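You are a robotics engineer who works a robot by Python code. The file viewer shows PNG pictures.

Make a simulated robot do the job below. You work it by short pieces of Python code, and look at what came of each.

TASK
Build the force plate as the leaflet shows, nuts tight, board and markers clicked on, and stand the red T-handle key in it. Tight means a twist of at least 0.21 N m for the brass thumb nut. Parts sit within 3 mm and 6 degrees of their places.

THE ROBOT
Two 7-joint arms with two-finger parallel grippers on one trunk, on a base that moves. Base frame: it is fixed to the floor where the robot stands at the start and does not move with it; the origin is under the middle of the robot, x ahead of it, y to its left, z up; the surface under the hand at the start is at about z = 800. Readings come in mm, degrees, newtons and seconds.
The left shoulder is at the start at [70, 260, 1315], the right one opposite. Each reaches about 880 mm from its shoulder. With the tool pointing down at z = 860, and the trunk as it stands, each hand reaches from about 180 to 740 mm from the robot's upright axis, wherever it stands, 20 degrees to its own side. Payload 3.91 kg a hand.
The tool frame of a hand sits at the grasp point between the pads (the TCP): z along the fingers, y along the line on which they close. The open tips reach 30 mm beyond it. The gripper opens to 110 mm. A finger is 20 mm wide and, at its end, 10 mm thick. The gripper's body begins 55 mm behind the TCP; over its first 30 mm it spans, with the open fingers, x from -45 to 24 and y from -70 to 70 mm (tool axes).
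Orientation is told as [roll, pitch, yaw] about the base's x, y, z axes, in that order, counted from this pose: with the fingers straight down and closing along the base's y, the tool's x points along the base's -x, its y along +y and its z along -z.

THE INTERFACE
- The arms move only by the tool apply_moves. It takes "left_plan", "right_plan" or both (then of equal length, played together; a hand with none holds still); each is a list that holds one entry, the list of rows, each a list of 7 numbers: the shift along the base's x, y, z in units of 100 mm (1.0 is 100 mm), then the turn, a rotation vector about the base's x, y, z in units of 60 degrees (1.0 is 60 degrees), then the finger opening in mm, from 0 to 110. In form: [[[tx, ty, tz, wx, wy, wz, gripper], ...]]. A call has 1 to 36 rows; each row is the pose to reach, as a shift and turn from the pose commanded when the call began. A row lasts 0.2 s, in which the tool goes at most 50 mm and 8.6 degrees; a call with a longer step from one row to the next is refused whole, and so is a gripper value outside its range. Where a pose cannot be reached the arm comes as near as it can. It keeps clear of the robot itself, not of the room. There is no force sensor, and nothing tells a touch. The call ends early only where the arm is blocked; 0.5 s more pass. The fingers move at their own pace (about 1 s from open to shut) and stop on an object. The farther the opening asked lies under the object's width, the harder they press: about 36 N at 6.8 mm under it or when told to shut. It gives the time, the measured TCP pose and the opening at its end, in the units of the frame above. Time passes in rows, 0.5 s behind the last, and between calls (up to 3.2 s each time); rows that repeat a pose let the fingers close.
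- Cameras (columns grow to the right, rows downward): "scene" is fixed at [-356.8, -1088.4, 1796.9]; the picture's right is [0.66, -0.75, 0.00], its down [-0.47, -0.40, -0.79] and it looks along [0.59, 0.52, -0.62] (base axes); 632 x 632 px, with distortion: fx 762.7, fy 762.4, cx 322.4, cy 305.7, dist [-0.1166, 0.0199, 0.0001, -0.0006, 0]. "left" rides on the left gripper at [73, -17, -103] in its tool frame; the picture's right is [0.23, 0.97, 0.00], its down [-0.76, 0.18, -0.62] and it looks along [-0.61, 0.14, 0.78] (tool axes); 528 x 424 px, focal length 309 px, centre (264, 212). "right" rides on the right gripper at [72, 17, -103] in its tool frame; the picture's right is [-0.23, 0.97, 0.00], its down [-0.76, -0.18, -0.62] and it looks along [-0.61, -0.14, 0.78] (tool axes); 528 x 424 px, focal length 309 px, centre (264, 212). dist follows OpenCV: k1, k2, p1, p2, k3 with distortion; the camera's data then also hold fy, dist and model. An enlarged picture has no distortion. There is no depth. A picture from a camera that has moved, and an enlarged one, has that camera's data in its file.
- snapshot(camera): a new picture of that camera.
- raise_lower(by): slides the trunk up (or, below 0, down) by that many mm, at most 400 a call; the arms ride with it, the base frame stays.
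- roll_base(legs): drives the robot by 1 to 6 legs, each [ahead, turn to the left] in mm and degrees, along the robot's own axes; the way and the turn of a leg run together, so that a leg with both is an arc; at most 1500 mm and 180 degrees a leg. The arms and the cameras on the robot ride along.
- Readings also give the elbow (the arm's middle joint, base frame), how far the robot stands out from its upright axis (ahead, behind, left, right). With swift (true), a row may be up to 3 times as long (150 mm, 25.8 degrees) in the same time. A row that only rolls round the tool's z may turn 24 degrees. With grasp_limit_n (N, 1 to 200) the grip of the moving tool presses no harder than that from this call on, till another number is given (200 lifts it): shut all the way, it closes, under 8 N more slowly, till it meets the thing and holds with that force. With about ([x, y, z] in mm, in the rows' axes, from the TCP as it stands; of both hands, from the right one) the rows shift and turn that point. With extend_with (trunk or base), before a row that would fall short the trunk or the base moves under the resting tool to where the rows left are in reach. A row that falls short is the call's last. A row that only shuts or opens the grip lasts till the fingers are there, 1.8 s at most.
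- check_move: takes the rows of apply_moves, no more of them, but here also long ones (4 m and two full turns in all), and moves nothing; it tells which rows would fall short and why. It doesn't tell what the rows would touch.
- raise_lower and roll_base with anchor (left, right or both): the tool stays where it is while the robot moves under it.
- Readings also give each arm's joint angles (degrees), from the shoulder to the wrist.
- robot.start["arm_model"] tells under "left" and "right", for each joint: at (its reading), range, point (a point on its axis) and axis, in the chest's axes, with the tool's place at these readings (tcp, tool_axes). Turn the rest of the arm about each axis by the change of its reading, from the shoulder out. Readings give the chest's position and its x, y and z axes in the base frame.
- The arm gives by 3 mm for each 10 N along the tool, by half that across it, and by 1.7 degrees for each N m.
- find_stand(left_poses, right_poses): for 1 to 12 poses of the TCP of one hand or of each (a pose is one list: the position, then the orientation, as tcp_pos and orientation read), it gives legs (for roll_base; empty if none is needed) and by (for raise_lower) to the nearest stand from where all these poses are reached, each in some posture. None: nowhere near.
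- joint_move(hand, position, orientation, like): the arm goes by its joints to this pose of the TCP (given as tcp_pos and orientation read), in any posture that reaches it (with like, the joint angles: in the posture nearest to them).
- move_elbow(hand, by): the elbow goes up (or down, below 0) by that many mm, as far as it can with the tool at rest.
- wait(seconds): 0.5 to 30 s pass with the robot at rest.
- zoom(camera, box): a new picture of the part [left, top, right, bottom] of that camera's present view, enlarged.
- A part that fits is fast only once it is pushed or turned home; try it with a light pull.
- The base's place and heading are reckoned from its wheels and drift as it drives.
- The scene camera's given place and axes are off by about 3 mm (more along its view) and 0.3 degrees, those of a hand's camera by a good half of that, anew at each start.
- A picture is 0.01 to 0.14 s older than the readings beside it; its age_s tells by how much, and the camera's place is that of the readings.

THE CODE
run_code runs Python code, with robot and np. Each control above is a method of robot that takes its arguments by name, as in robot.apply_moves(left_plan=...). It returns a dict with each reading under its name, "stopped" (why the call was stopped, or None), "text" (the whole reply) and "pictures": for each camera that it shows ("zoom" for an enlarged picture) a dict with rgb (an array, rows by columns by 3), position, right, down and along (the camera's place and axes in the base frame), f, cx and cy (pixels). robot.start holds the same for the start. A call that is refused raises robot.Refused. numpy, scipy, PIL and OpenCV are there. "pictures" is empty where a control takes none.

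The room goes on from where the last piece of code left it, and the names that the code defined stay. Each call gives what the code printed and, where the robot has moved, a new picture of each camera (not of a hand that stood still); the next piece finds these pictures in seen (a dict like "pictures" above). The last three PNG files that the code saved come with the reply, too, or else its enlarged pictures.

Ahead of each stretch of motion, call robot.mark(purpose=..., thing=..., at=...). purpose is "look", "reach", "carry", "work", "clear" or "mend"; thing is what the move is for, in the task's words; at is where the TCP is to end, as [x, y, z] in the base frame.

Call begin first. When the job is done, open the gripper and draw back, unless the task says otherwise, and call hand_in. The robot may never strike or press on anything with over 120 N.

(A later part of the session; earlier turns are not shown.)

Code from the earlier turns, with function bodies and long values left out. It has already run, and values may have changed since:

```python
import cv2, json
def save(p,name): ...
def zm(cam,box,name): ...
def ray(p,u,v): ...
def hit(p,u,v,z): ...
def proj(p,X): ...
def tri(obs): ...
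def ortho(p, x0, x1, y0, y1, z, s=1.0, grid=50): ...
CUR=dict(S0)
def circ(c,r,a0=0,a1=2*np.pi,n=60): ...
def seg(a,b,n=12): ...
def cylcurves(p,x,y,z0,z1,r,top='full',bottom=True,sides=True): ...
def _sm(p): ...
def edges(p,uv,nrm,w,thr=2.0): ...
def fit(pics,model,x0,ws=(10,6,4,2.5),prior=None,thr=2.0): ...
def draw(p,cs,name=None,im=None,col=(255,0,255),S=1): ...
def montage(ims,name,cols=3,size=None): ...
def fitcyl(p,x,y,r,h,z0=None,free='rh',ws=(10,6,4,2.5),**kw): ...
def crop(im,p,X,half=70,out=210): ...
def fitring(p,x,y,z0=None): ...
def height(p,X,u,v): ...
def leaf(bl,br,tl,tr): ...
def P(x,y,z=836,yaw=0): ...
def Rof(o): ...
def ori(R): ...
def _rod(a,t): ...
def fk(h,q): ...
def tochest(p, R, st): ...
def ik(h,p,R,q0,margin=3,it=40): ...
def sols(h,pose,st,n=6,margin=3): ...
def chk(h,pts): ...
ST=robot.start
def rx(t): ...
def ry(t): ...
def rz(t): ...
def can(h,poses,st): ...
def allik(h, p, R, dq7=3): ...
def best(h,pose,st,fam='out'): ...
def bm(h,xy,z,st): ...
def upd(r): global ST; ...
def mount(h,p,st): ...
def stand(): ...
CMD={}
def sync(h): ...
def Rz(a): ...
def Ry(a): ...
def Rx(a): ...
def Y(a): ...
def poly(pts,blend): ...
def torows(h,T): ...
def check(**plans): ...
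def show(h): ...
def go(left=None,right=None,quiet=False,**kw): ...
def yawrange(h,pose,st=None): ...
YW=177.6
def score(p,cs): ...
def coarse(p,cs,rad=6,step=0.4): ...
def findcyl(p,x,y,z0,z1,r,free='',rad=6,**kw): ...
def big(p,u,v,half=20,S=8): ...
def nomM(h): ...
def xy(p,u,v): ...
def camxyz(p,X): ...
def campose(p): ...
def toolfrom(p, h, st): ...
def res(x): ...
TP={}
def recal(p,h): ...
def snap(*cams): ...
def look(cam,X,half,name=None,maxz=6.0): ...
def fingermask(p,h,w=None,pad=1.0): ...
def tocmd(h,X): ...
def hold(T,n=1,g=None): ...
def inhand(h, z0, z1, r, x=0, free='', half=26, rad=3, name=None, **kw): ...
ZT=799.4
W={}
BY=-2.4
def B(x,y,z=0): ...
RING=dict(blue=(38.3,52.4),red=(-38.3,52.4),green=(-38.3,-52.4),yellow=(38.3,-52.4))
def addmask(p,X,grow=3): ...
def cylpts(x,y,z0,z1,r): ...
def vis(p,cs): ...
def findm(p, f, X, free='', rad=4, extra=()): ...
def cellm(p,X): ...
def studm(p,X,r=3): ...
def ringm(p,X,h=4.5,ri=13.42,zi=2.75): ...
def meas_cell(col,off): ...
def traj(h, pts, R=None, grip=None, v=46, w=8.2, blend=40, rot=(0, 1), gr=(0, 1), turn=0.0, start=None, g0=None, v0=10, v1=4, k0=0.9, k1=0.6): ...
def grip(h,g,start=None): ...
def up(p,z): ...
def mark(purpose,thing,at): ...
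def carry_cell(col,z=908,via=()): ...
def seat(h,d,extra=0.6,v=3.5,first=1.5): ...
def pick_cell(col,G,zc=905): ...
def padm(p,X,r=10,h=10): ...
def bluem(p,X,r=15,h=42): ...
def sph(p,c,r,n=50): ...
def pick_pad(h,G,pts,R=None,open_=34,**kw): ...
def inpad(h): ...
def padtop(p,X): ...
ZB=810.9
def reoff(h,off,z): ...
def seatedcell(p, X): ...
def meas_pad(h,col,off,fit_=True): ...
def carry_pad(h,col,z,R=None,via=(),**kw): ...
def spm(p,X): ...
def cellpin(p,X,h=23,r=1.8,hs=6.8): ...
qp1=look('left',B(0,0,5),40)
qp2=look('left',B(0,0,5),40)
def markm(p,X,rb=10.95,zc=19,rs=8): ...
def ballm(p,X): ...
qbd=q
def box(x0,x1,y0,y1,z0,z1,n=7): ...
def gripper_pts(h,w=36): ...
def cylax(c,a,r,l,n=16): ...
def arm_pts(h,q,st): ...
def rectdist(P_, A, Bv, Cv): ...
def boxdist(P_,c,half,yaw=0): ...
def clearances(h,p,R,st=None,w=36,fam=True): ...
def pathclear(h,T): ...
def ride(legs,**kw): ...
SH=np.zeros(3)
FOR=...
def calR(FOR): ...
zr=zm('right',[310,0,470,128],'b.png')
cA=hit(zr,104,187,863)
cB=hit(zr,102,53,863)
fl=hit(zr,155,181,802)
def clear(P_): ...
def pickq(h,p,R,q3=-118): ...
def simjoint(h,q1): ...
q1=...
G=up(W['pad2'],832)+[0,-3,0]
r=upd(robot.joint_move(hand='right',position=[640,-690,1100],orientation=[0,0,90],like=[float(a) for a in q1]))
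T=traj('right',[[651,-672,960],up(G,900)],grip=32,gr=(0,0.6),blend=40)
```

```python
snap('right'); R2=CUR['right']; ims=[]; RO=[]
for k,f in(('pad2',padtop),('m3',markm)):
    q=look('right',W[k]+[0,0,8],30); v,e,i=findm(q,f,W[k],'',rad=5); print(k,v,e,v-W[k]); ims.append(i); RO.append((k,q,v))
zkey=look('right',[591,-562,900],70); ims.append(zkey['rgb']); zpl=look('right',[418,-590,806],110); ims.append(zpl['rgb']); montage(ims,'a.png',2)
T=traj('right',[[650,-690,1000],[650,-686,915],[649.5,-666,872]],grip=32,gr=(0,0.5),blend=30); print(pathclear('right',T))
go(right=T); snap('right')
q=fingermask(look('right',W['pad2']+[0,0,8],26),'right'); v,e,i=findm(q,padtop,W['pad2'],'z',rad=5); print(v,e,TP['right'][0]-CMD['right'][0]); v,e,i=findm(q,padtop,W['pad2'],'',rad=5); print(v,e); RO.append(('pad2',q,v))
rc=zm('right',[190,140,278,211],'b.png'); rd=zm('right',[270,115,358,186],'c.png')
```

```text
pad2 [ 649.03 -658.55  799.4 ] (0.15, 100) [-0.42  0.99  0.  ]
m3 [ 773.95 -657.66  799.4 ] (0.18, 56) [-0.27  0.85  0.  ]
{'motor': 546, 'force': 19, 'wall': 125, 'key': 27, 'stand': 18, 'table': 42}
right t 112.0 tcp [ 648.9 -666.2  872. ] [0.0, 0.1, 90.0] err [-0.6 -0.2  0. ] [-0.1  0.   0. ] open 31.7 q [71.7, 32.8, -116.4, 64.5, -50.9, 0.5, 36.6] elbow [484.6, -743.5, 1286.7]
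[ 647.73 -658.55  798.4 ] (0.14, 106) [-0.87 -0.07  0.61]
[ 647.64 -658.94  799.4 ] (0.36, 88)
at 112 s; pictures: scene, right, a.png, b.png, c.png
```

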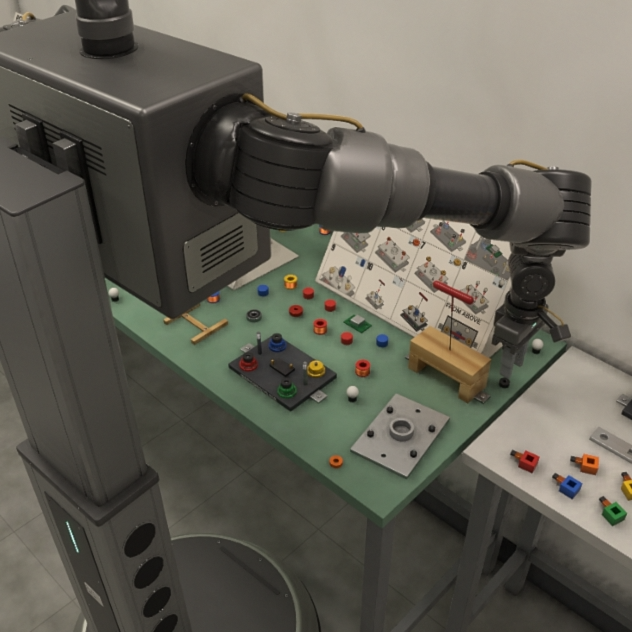

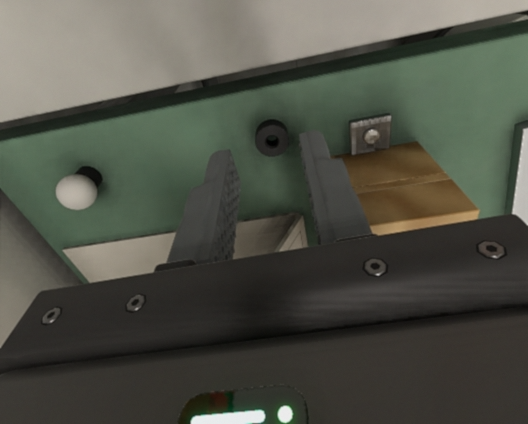

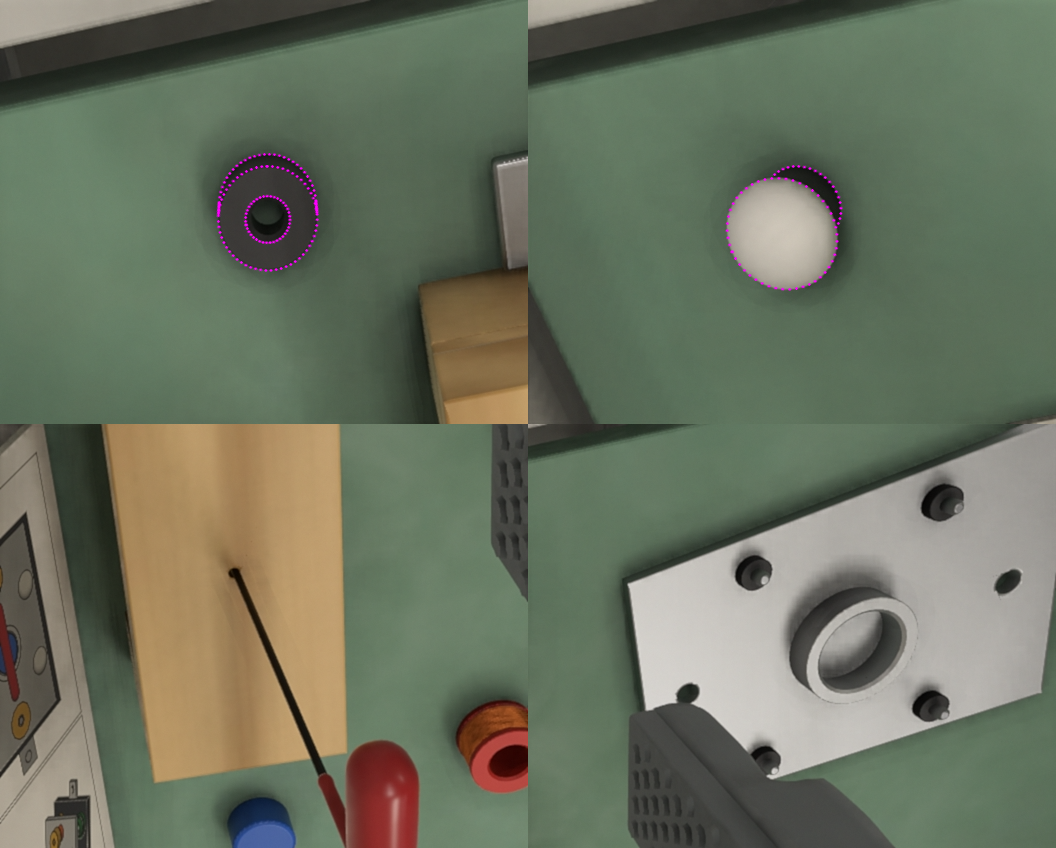

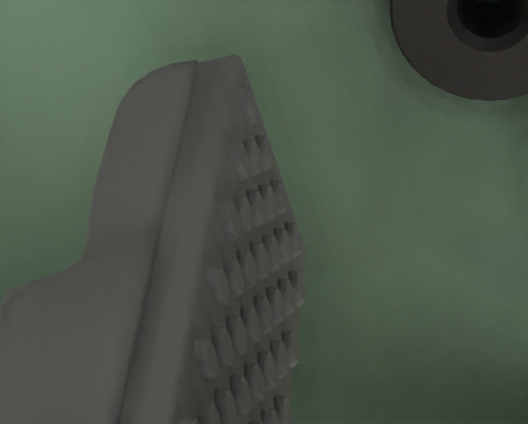

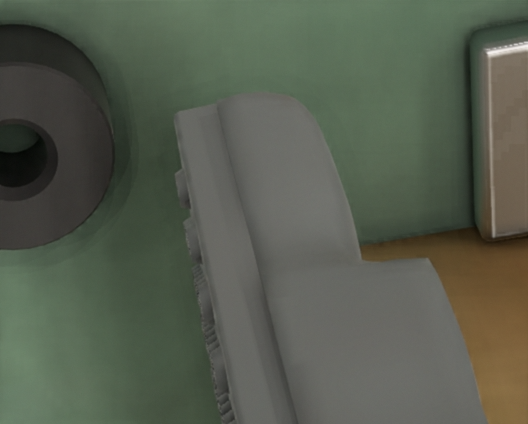

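```python
FOR+=[(xy(rc,239.5,53.5),1,-1,31.8,2/1852),(xy(rc,303,252),-1,-1,31.8,4/1852),(xy(rd,174,113),1,1,31.8,2/1852)]
calR(FOR); snap('right')
q=fingermask(look('right',W['pad2']+[0,0,8],26),'right'); v,e,i=findm(q,padtop,W['pad2'],'',rad=3); print(v,e)
q=look('right',W['m3']+[0,0,8],30); vm,e,i=findm(q,markm,W['m3'],'',rad=4); print('m3',vm,e); W['m3']=vm
G=np.array([v[0]+0.4,v[1]-2.5,ZT+32.6]); print(G)
T=hold(traj('right',[up(G,855),G],v=20,blend=10),1,15); print(pathclear('right',T))
go(right=T); snap('right'); off=inpad('right')
```

```text
[ 0.13 -1.78 -0.38 -0.02 -0.02  0.07  9.77 29.95  0.75] [ 0.07 -0.99 -0.21 -0.1  -0.1   0.39 -1.56  0.01  0.12 -0.29  0.18  0.37 -0.42 -0.26 -0.4   0.19  1.29 -0.41 -0.23  0.67  0.42  0.11 -0.15] [0.45 0.44 0.45 0.14 0.17 0.1  0.08 0.1  0.12]
[ 647.66 -658.93  799.4 ] (0.39, 90)
m3 [ 772.16 -657.98  799.4 ] (0.19, 53)
[ 648.06 -661.43  832.  ]
{'motor': 543, 'force': 14, 'wall': 128, 'key': 29, 'stand': 13, 'table': 2}
right t 113.8 tcp [ 648.2 -662.   832.1] [0.0, 0.1, 90.0] err [ 0.14 -0.57  0.1 ] [-0.1  0.   0. ] open 18.8 q [66.8, 28.8, -116.7, 55.9, -47.5, 2.3, 33.9] elbow [484.7, -722.4, 1257.6]
[ 648.21 -658.53  798.39] (0.22, 68) [-3.15 -0.23 34.3 ] [-0.07 -0.24  0.7 ]
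at 114 s; pictures: scene, right, a.png
```

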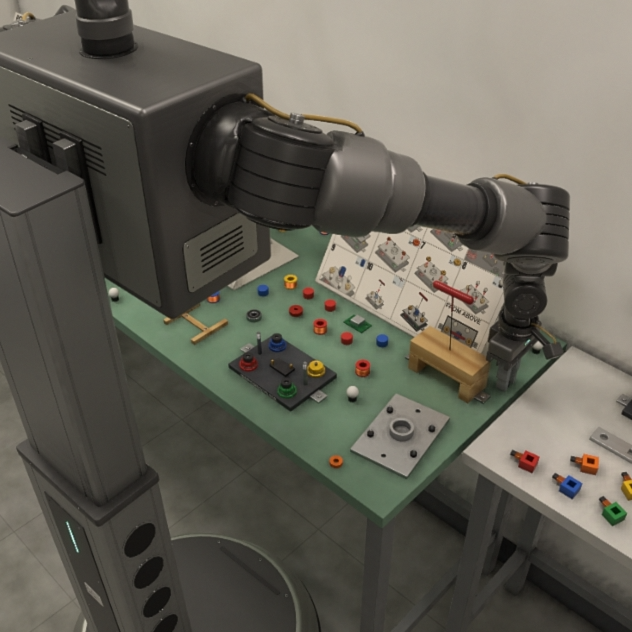

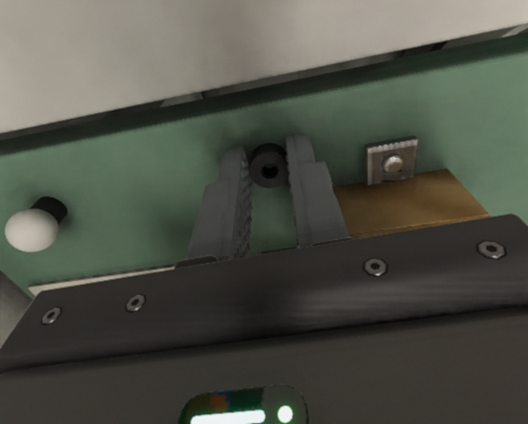

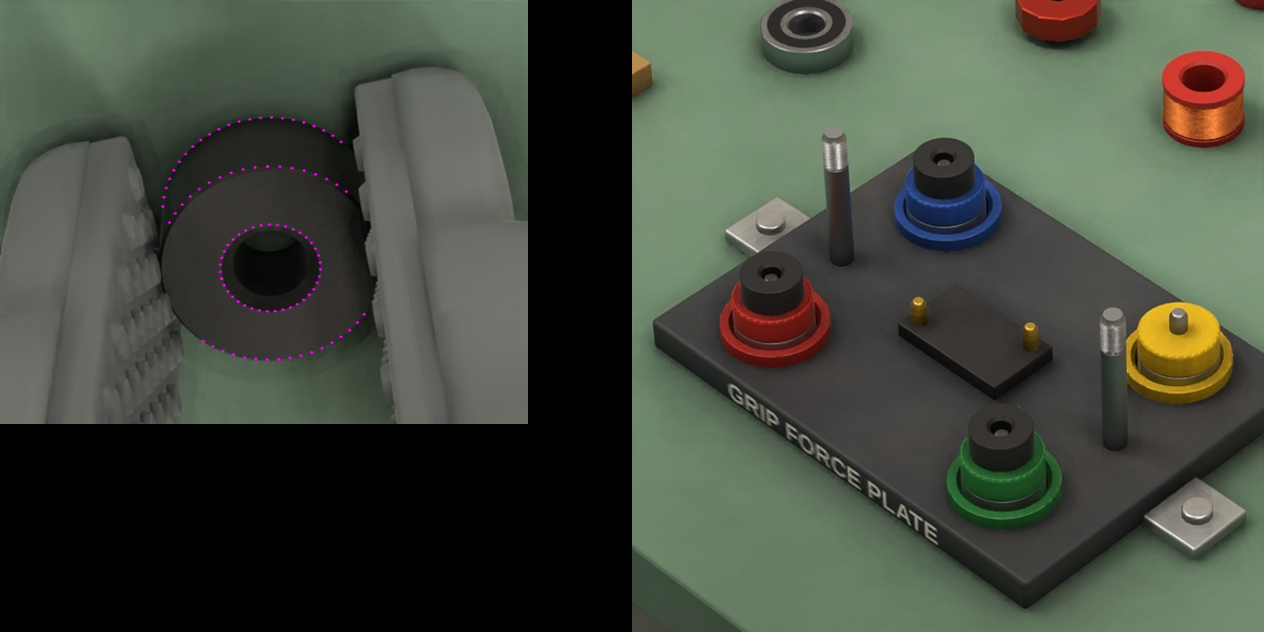

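```python
off=reoff('right',off,33.4); print(off); p0=CMD['right'][0]
BC=np.array([396.3,-322.4])
H=B(*RING['yellow'],16+7+4)-Y(YW)@off
def pathclear(h,T,held=None):
    cs=[]
    for p,R,g in T:
        w6=p-R[:,2]*190; P_=np.r_[gripper_pts(h,g)@R.T+p,circ(w6,57,n=24),circ(w6-[0,0,35],50,n=24),circ(w6+[0,0,75],60,n=24)]
        if held is not None: P_=np.r_[P_,held@R.T+p]
        cs.append(clear(P_))
    return {k:int(min(c[k] for c in cs)) for k in cs[0]}
T=traj('right',[up(p0,862),[642,-700,890],[480,-700,900],[432,-500,898],up(H,895),H],R=Y(YW),blend=[15,30,80,60,25],rot=(0.42,0.92)); ch=check(right=T); print(len(T),pathclear('right',T),ch)
if 'short' not in ch:
    mark('carry','black pad',H-[0,0,11]); go(right=T); snap('right'); c,g=meas_pad('right','yellow',off)
```

```text
[-2.62 -0.12 33.4 ]
20 {'motor': 271, 'force': 14, 'wall': 129, 'key': 25, 'stand': 13, 'table': 18} every row is in reach
right t 118.2 tcp [ 434.8 -374.9  870.5] [-0.2, 0.1, 177.6] err [-0.18  1.69 -0.8 ] [ 0.2  -0.11  0.  ] open 18.8 q [68.8, 4.4, -123.5, 100.9, -58.8, -27.4, 8.6] elbow [518.1, -566.0, 1251.2]
pad [ 432.7  -374.48  837.7 ] (0.19, 62) [-2.65 -0.1  33.4 ]
cell top [ 432.85 -375.73  826.9 ] (0.19, 56) cell-pad [  0.15  -1.24 -10.8 ] true-cmd [ 0.31  1.84 -0.19]
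at 118 s; pictures: scene, right, a.png
```

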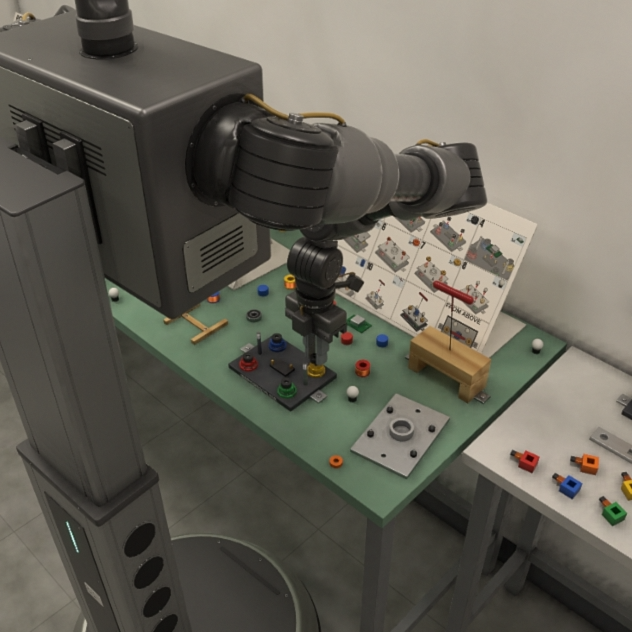

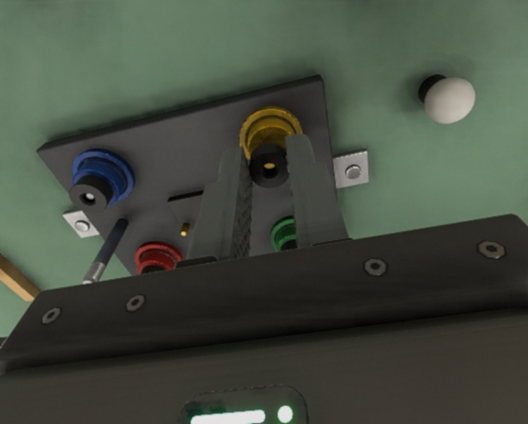

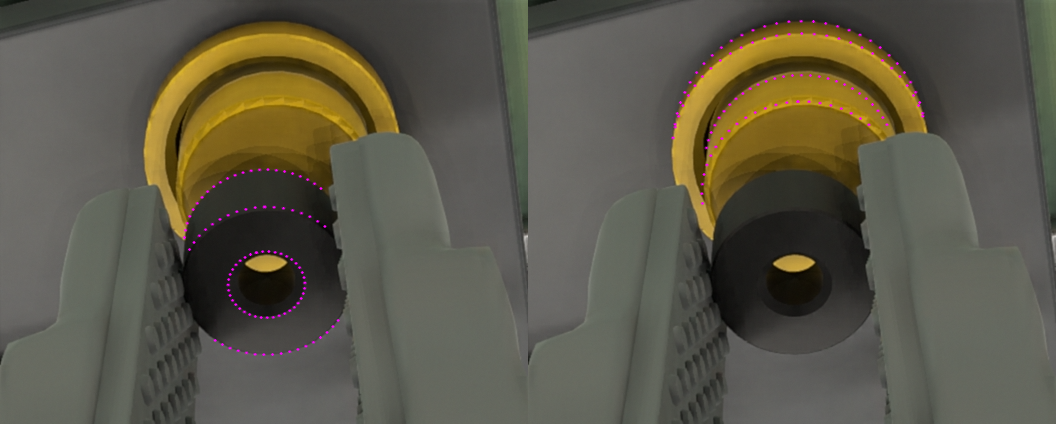

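```python
q=look('right',W['m2']+[0,0,12],30); vm,e,i=findm(q,markm,W['m2'],'',rad=4); print('m2',vm,e,W['m2']); W['m2']=vm
seat('right',(g-c)+[-0.2,0.2,0],extra=0.2,v=3,first=1.8); snap('right'); c,g=meas_pad('right','yellow',off)
for n,(u,v_) in dict(a=(247,142),b=(393,172),c=(359,269),d=(213,245),h=(243,223)).items(): print(n,hit(qbd,u,v_,ZT+3))
for n,(u,v_) in dict(a=(311,181),b=(376,193),c=(357,261),d=(287,249)).items(): print(n,hit(qbd,u,v_,ZT+13))
print('pins',tri([(qp1,1185-1056,156),(qp2,0,0)])[0]*0, hit(qp1,129,156,ZB+12),hit(qp1,376,95,ZB+12))
save(qp2,'b.png')
```

```text
m2 [ 430.9  -467.77  799.4 ] (0.15, 52) [ 429.72 -465.96  799.4 ]
right t 119.3 tcp [ 433.7 -377.5  860.2] [-0.2, 0.1, 177.6] err [-1.23  0.13 -0.1 ] [ 0.2  -0.11  0.  ] open 18.8 q [67.7, 4.8, -124.0, 99.4, -57.5, -27.8, 6.7] elbow [514.0, -569.3, 1246.8]
pad [ 432.05 -377.6   827.25] (0.21, 63) [-2.64 -0.11 33.4 ]
cell top [ 432.44 -376.48  826.9 ] (0.3, 55) cell-pad [ 0.39  1.12 -0.35] true-cmd [-0.3  -0.25  0.35]
a [ 621.87 -314.15  802.4 ]
b [ 619.13 -363.64  802.4 ]
c [ 587.69 -362.75  802.4 ]
d [ 588.96 -313.4   802.4 ]
h [ 597.01 -320.79  802.4 ]
a [ 615.47 -328.43  812.4 ]
b [ 614.64 -350.02  812.4 ]
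c [ 593.23 -350.93  812.4 ]
d [ 593.97 -327.6   812.4 ]
pins [ 0. -0.  0.] [ 388.86 -303.5   822.9 ] [ 403.72 -338.87  822.9 ]
at 119 s; pictures: scene, right, a.png, b.png
```

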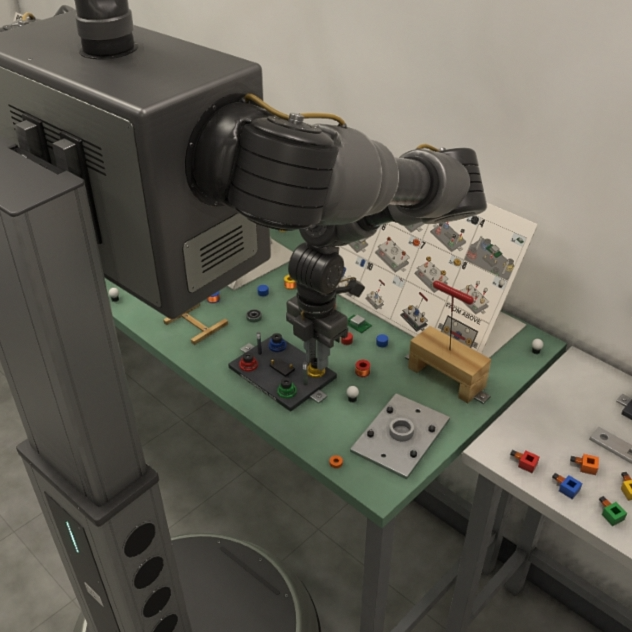

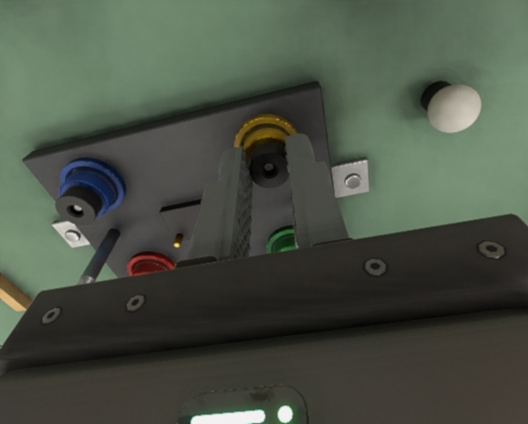

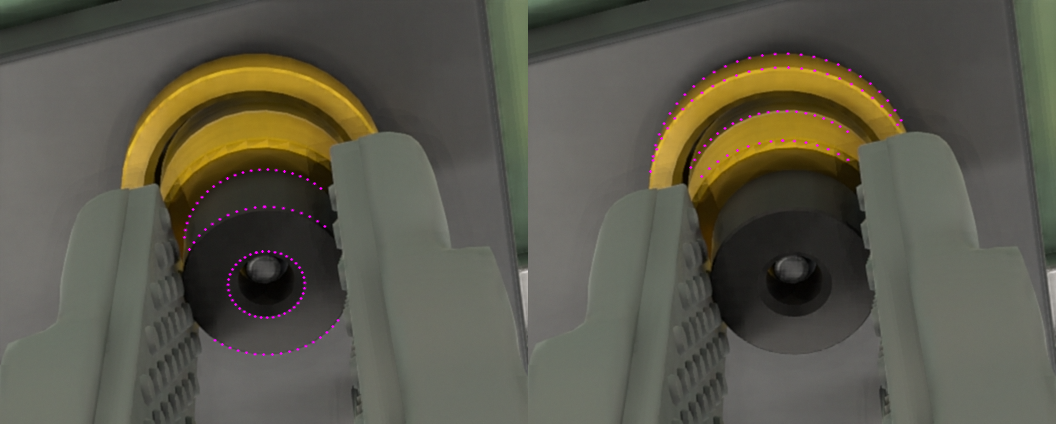

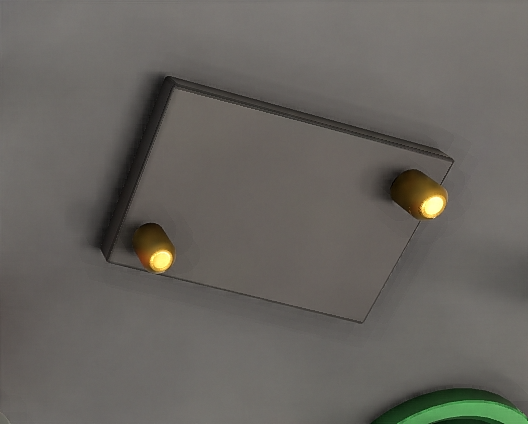

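```python
print('pins',tri([(qp1,129,156),(qp2,161,259)]),tri([(qp1,376,95),(qp2,433,206)]))
p0=CMD['right'][0]; G=np.array([604.4,-338.7,858.])
T=traj('right',[up(p0,897),[520,-350,897],up(G,890),G],R=Y(88),blend=[20,40,25],rot=(0.12,0.8),start=(p0,CMD['right'][1],32.),grip=40,gr=(0.3,0.7)); ch=check(right=T); print(len(T),pathclear('right',T),ch)
if 'short' not in ch:
    mark('clear','black pad',p0); go(right=grip('right',32),quiet=True)
    mark('reach','board',G-[0,0,24]); go(right=T); snap('right')
    qb1=fingermask(look('right',[604.4,-338.7,806],45,'a.png'),'right')
```

```text
pins (array([ 389.94, -304.96,  826.9 ]), [0.0008568086299318258, 0.0008568086298953865]) (array([ 404.42, -339.44,  827.26]), [0.043946692139659814, 0.043946692139654554])
16 {'motor': 207, 'force': 24, 'wall': 188, 'key': 61, 'stand': 106, 'table': 28} every row is in reach
right t 123.5 tcp [ 605.  -337.1  855.3] [-0.1, 0.1, 88.3] err [ 0.6  1.6 -2.7] [-0.1 -0.1  0.3] open 39.9 q [64.1, -2.4, -105.8, 54.2, -63.3, -12.8, 60.0] elbow [504.3, -518.3, 1231.4]
at 124 s; pictures: scene, right, a.png
```

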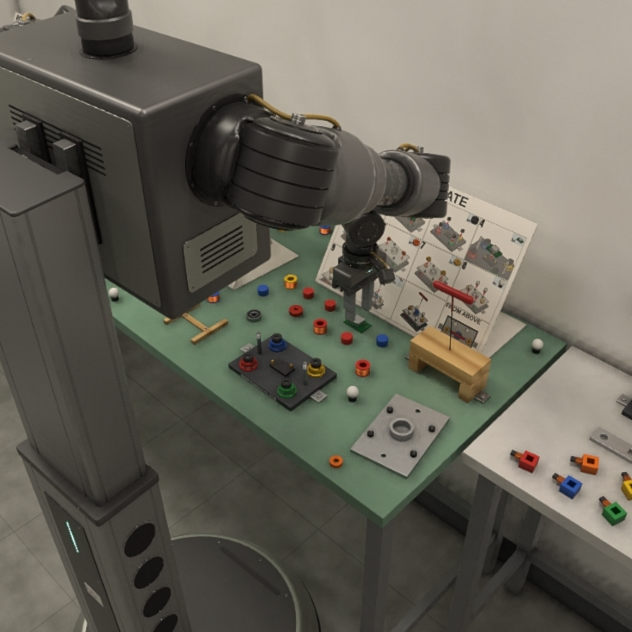

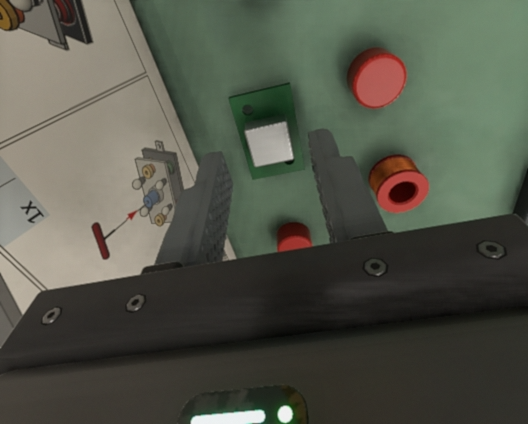

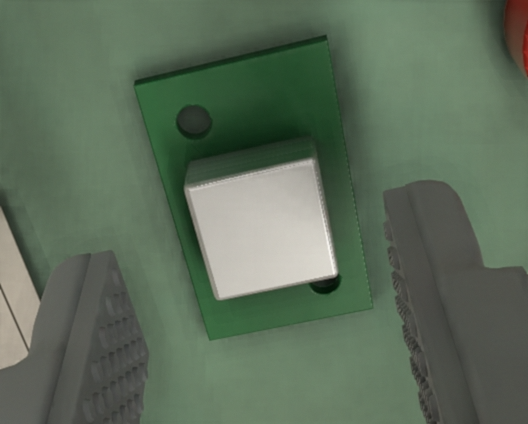

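```python
def rect(hx,hy,z,n=14,sides=(0,1,2,3)):
    C=[[hx,hy,z],[-hx,hy,z],[-hx,-hy,z],[hx,-hy,z]]; return [seg(C[i],C[(i+1)%4],n) for i in sides]
def place(cs,X,yaw): return [c@Rz(yaw).T+X for c in cs]
def boardm(p,X,yaw,t=3,hc=13,rh=2.75,hx=16,hy=25):
    return place(rect(hx,hy,t)+[seg([-hx,-hy,0],[hx,-hy,0]),circ([8,-17,t],rh,n=30)]+rect(11,11,hc-0.5,sides=(0,1,3)),X,yaw)
v,e,i=findm(qb1,boardm,[604.4,-338.7,ZT],'e',extra=(-2,3,13,2.75,16,25),rad=3); print(v,e,TP['right'][0]); montage([i],'a.png',1)
for n,(u,v_) in dict(a=(171,87),b=(453,161),c=(362,322),d=(109,261)).items(): print(n,hit(qp2,u,v_,ZB+6))
print(height(qp2,[389.9,-305],148,236),height(qp2,[404.4,-339.4],406,186))
print(tri([(qp2,453,161),(qp1,1481-1056,52)]),tri([(qp2,362,322),(qp1,1456-1056,235)]))
```

```text
[ 604.78 -338.22  799.4    -2.24    2.92   13.3     2.89   15.93   24.77] (0.12, 119) [ 605.82 -337.33  855.6 ]
a [ 410.24 -300.98  816.9 ]
b [ 408.7  -345.01  816.9 ]
c [ 383.36 -343.94  816.9 ]
d [ 385.08 -300.67  816.9 ]
817.2993909219042 818.1389898027622
(array([ 409.19, -344.67,  817.47]), [0.3838502867621286, 0.3838502867621434]) (array([ 383.71, -343.48,  817.68]), [0.09140079229842128, 0.09140079229838609])
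at 124 s; pictures: a.png
```

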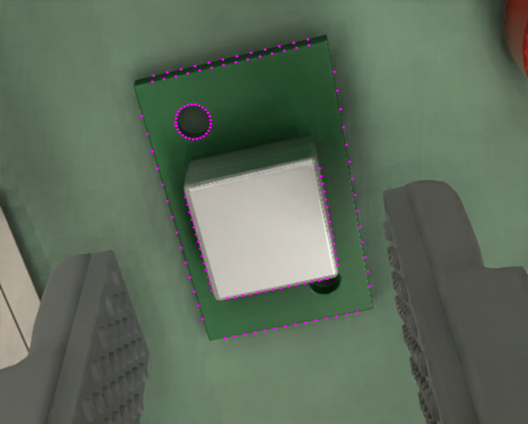

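```python
BD=dict(t=3,hc=13.2,rh=2.9)
G=tocmd('right',[v[0],v[1],0])+[0.2,0.3,0]; G[2]=835.0
T=hold(traj('right',[up(G,848),G],R=Y(87.6),v=9,blend=5,grip=34),1,12); go(right=T); snap('right')
def boardh(p,X,yaw):
    return place(rect(16,25,3)+[seg([-16,-25,0],[16,-25,0]),circ([8,-17,3],2.9,n=30)]+rect(11,11,12.7,sides=(0,)),X,yaw)
t,R=TP['right']; q=fingermask(look('right',t-[0,0,30],42),'right'); addmask(q,box(-10.5,10.5,-11,10,3,13)@Rz(-2.3).T+t-[0,0,34.5],1)
v,e,i=findm(q,boardh,t-[0,0,34.5],'ze',extra=(-2.3,),rad=2); off=R.T@(v[:3]-t); print(v,e,off,t-CMD['right'][0],ori(R)); montage([i,look('scene',B(0,0,10),80)['rgb']],'a.png',2)
```

```text
right t 125.2 tcp [ 605.6 -339.5  835.6] [0.0, 0.3, 87.7] err [ 2.04 -0.2   0.6 ] [-0.3   0.01  0.1 ] open 20.8 q [61.9, -3.9, -107.0, 48.9, -60.8, -11.8, 57.2] elbow [496.2, -511.3, 1217.6]
[ 605.22 -338.59  801.17   -2.96] (0.12, 65) [-0.51  0.07 35.05] [1.73 0.28 1.22] [ 0.04  0.14 87.66]
at 125 s; pictures: scene, right, a.png
```

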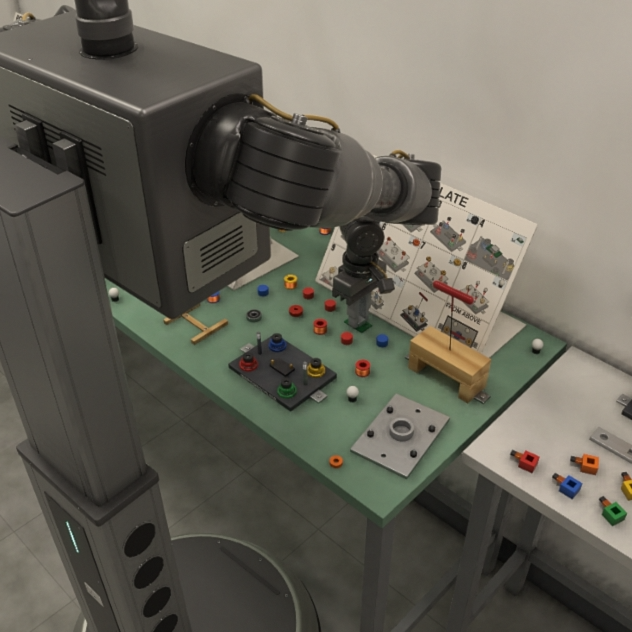

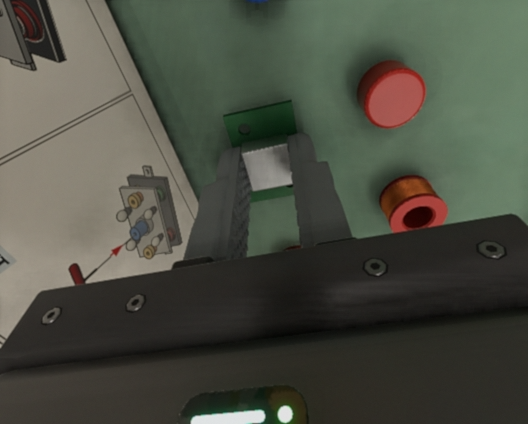

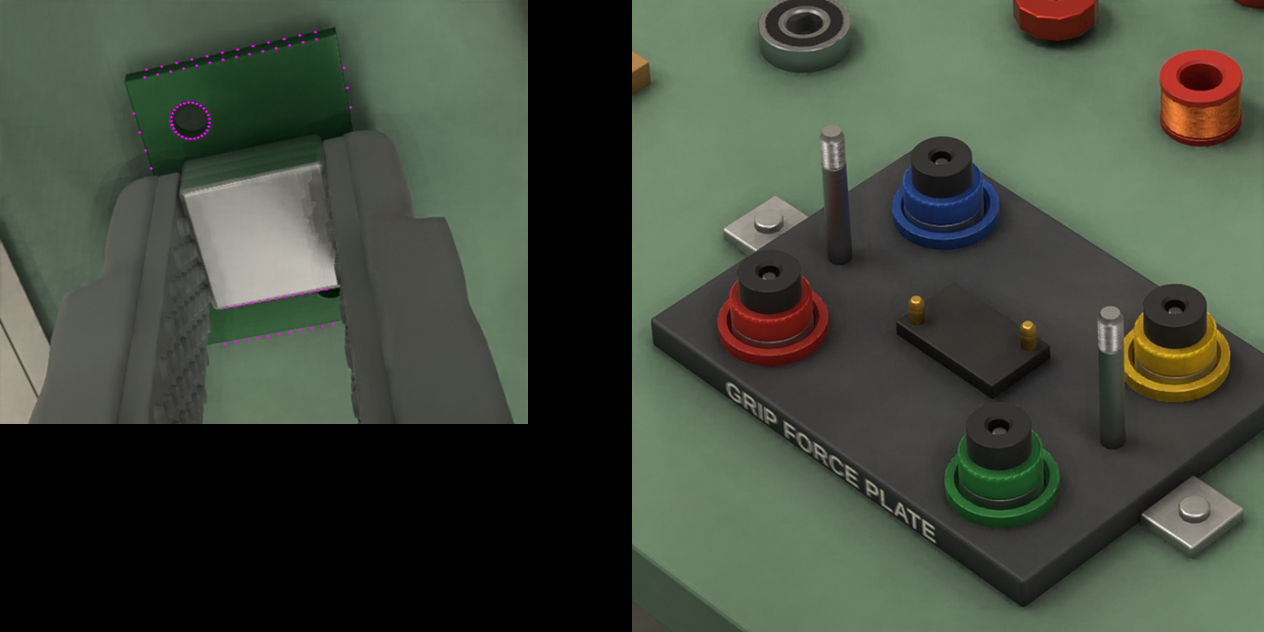

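```python
off=np.array([-1.0,0.0,36.0]); p0=CMD['right'][0]; Rb=Y(87.9)
H=B(0,0,16+3.5)-Rb@off
T=traj('right',[up(p0,890),up(H,890),H],R=Rb,blend=25); ch=check(right=T); print(len(T),pathclear('right',T),ch)
mark('carry','board',H-[0,0,13]); go(right=T); snap('right')
t,R=TP['right']; qa=look('right',t-[0,0,42],45,'a.png'); look('scene',B(0,0,15),50,'b.png');
```

```text
10 {'motor': 207, 'force': 32, 'wall': 189, 'key': 66, 'stand': 98, 'table': 19} every row is in reach
right t 127.7 tcp [ 395.2 -321.7  866.4] [0.0, 0.3, 87.7] err [-1.06  1.7   0.  ] [-0.3   0.01 -0.2 ] open 20.8 q [60.7, -1.6, -115.2, 97.1, -69.8, -31.9, 102.8] elbow [492.8, -526.1, 1208.8]
at 128 s; pictures: scene, right, a.png, b.png
```

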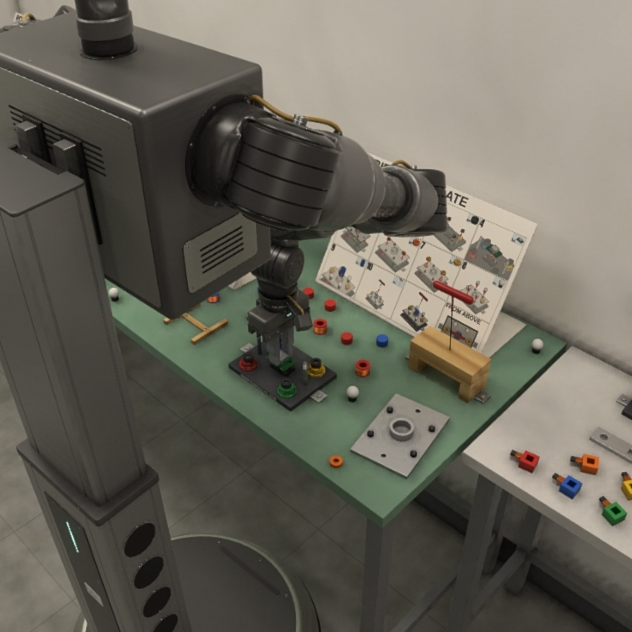

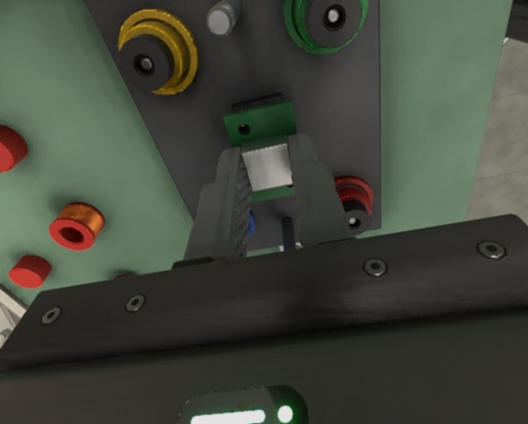

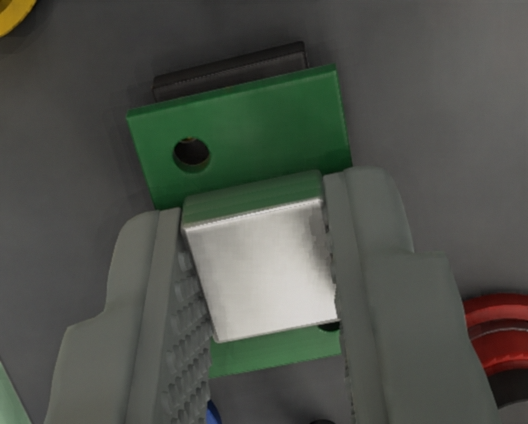

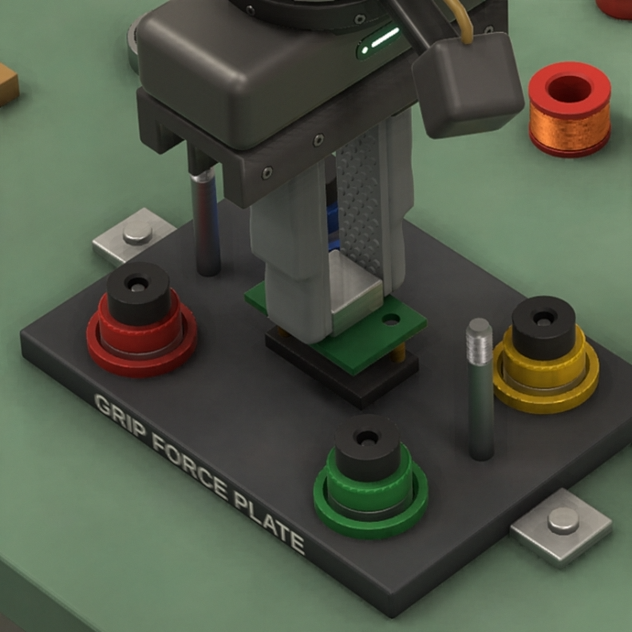

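```python
def basem(p,X,yaw,which=('blue','red','green','yellow'),studs=(-1,1),ped=True,outline=True):
    cs=[]; Rr=Rz(yaw)
    for k in which:
        c=X+Rr@[*RING[k],0]; ph=np.arctan2(p['position'][1]-c[1],p['position'][0]-c[0])
        cs+=[circ(c,17.6,ph-1.4,ph+1.4,24),circ(c+[0,0,4.5],17.6,ph-1.7,ph+1.7,24)]
    for s_ in studs:
        c=X+Rr@[0,62.5*s_,0]; cs+=[circ(c+[0,0,STUD],3.0,n=24)]; cs+=cylcurves(p,c[0],c[1],c[2],c[2]+36,4.0,top=None)
    if ped: cs+=place([seg([-12.8,-22,0],[12.8,-22,0]),seg([-12.8,-22,6.3],[12.8,-22,6.3])],X,yaw)
    return cs
STUD=52.5
def fitpose(pics,f,X,yaw,free=(1,1,1,1),ws=(6,4,2.5,2),extra=()):
    x0=np.r_[X,yaw,extra]; fr=np.r_[np.array(free,bool),np.ones(len(extra),bool)]
    def un(v): x=x0.copy(); x[fr]=v; return (x[:3],)+tuple(x[3:])
    v,e=fit(pics,lambda p,v:f(p,*un(v)),x0[fr],ws=ws,prior=lambda v:(v-x0[fr])*0.05); u=un(v)
    return np.r_[u[0],u[1:]],e,[draw(p,vis(p,f(p,*u))) for p in pics]
qs=[look('right',B(*RING[k],5),30) for k in('yellow','green')]+[look('right',B(0,-62.5,40),22),fingermask(look('right',B(0,-15,10),32),'right')]
t,R=TP['right']; cb=t+R@off
addmask(qs[3],box(-16,16,-25,25,0,3)@Rz(-2.3).T+cb,1)
fb=lambda p,X,yaw:basem(p,X,yaw,('yellow','green'),(-1,))
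vb,e,ims=fitpose(qs,fb,B(0,0),BY,ws=(14,9,6,4,2.5,2)); print('base',vb,e)
q=fingermask(look('right',cb+[0,0,5],40),'right'); addmask(q,box(-10.5,10.5,-11,10,3,13)@Rz(-2.3).T+cb,1)
vd,e,i=fitpose([q],boardh,cb,-2.4,ws=(8,6,4,2.5,2)); print('board',vd,e,R.T@(vd[:3]-t)); ims+=i
vd2,e,i=fitpose([q],boardh,cb,-2.4,(1,1,0,1),ws=(8,6,4,2.5,2)); print('board',vd2,e,R.T@(vd2[:3]-t))
snap('scene'); qsn=look('scene',B(0,0,15),50)
vs,e,i=fitpose([qsn],lambda p,X,yaw:basem(p,X,yaw,('red','yellow','green')),B(4,-6),BY,(1,1,0,1),ws=(10,6,4,2.5,2)); print('scene base',vs,e)
SCOFF=vs[:3]-vb[:3]
def boards(p,X,yaw): return place([seg([-16,-25,z],[16,-25,z]) for z in(0,3)]+[seg([-16,-25,z],[-16,-12,z]) for z in(0,3)]+[seg([16,-25,3],[16,-12,3]),circ([8,-17,3],2.9,n=24)],X,yaw)
def boardboth(p,X,yaw): return boards(p,X+SCOFF,yaw) if p['cam']=='scene' else boardh(p,X,yaw)
vj,e,i2=fitpose([q,qsn],boardboth,vd2[:3],-2.4); print('joint',vj,e,R.T@(vj[:3]-t),'base-board',vb-vj)
ims.append(draw(qsn,boardboth(qsn,vj[:3],vj[3]),im=i[0],col=(255,255,0))[110:534,50:578]); montage(ims,'a.png',3)
```

```text
base [ 396.57 -322.01  810.68   -1.85] (0.32, 168)
board [ 395.47 -321.12  830.76   -2.15] (0.13, 54) [-0.82  0.1  36.08]
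board [ 395.63 -321.06  830.84   -2.78] (0.16, 50) [-0.88 -0.07 36.  ]
scene base [ 398.67 -330.33  810.9    -2.61] (0.39, 186)
joint [ 395.93 -320.35  828.86   -2.59] (0.32, 111) [-1.62 -0.33 37.98] base-board [  0.64  -1.66 -18.18   0.74]
at 128 s; pictures: a.png
```

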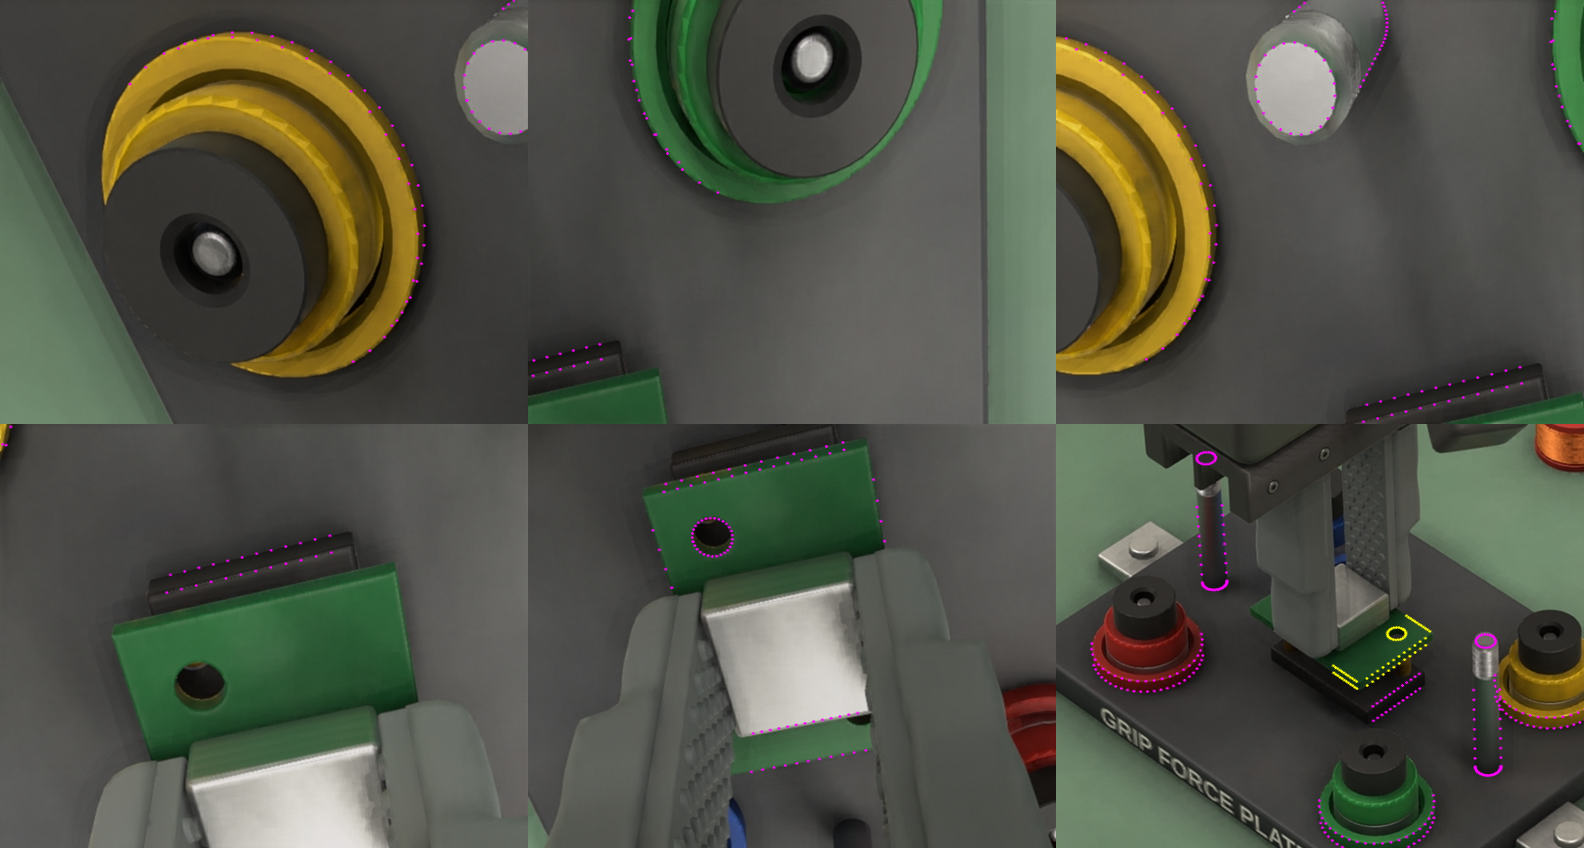

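```python
def zoomdraw(p,cs,X,half=70,S=5,cols=None):
    im=cv2.resize(p['rgb'],None,fx=S,fy=S,interpolation=cv2.INTER_CUBIC)
    for k,c in enumerate(cs): im=draw(p,c,im=im,S=S,col=[(255,0,255),(255,255,0),(0,255,255)][k%3])
    u=(proj(p,X)[0]*S).astype(int); h_=half*S; return im[max(u[1]-h_,0):u[1]+h_,max(u[0]-h_,0):u[0]+h_]
def ped(X,yaw): return place(rect(12.8,22,6.3,sides=(1,2,3))+rect(12.8,22,0,sides=(1,2))+[circ([8,-17,16],1.4,n=12),circ([8,-17,6.3],2.5,n=16),circ([-8,17,6.3],2.5,n=16)],X,yaw)
a1=zoomdraw(qsn,[boards(qsn,vd[:3]+SCOFF,vd[3]),ped(vs[:3],vs[3])],vs[:3]+[0,0,12],95,4)
a2=zoomdraw(qsn,[boards(qsn,vj[:3]+SCOFF,vj[3]),ped(vs[:3],vs[3])],vs[:3]+[0,0,12],95,4)
montage([a1,a2],'a.png',2)
```

```text
at 128 s; pictures: a.png
```

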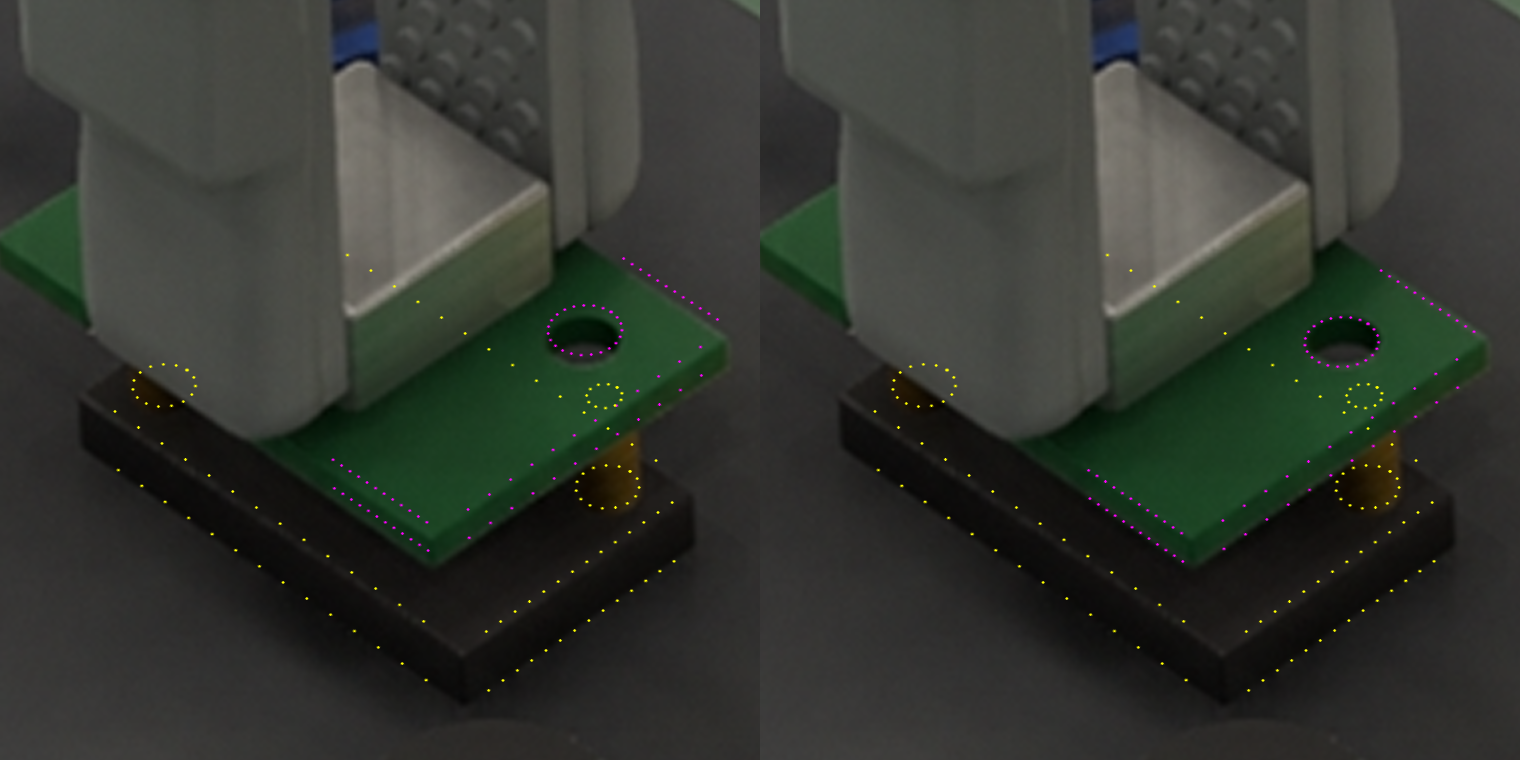

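```python
def meas_board(off):
    snap('right','scene'); t,R=TP['right']; cb=t+R@off
    qs=[look('right',B(*RING[k],5),30) for k in('yellow','green')]+[look('right',B(0,-62.5,40),22)]
    vb,e,ims=fitpose(qs,lambda p,X,yaw:basem(p,X,yaw,('yellow','green'),(-1,),ped=False),B(0,0),BY,ws=(14,9,6,4,2.5,2)); print('base',vb,e)
    q=fingermask(look('right',cb+[0,0,5],40),'right'); addmask(q,box(-10.5,10.5,-11,10,3,13)@Rz(-2.3).T+cb,1)
    qsn=look('scene',B(0,0,15),50); so=vs[:3]-vb[:3]
    f=lambda p,X,yaw: boards(p,X+so,yaw) if p['cam']=='scene' else boardh(p,X,yaw)
    vj,e,i2=fitpose([q,qsn],f,cb,-2.4,ws=(8,6,4,2.5,2)); print('joint',vj,e,'off',R.T@(vj[:3]-t),'base-board',vb-vj,'true-cmd',t-CMD['right'][0])
    montage([i2[0],zoomdraw(qsn,[boards(qsn,vj[:3]+so,vj[3])],vs[:3]+[0,0,12],105,3)],'a.png',2); return vb,vj
p0=CMD['right'][0]
go(right=traj('right',[p0+[0.7,-1.4,-1.5]],R=Y(88.1),v=2)); off=np.array([-1.5,-0.3,37.6]); vb,vj=meas_board(off)
```

```text
right t 128.6 tcp [ 397.3 -323.6  865.4] [0.1, 0.1, 88.2] err [0.34 1.2  0.5 ] [-0.1  0.1  0.1] open 20.8 q [60.8, -1.3, -115.3, 96.9, -69.4, -31.8, 101.7] elbow [491.8, -527.4, 1207.3]
base [ 396.77 -322.63  811.13   -2.12] (0.35, 127)
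joint [ 397.63 -322.57  827.48   -2.3 ] (0.3, 111) off [-1.63 -0.27 37.99] base-board [ -0.85  -0.06 -16.35   0.19] true-cmd [0.37 0.63 0.57]
at 129 s; pictures: scene, a.png
```

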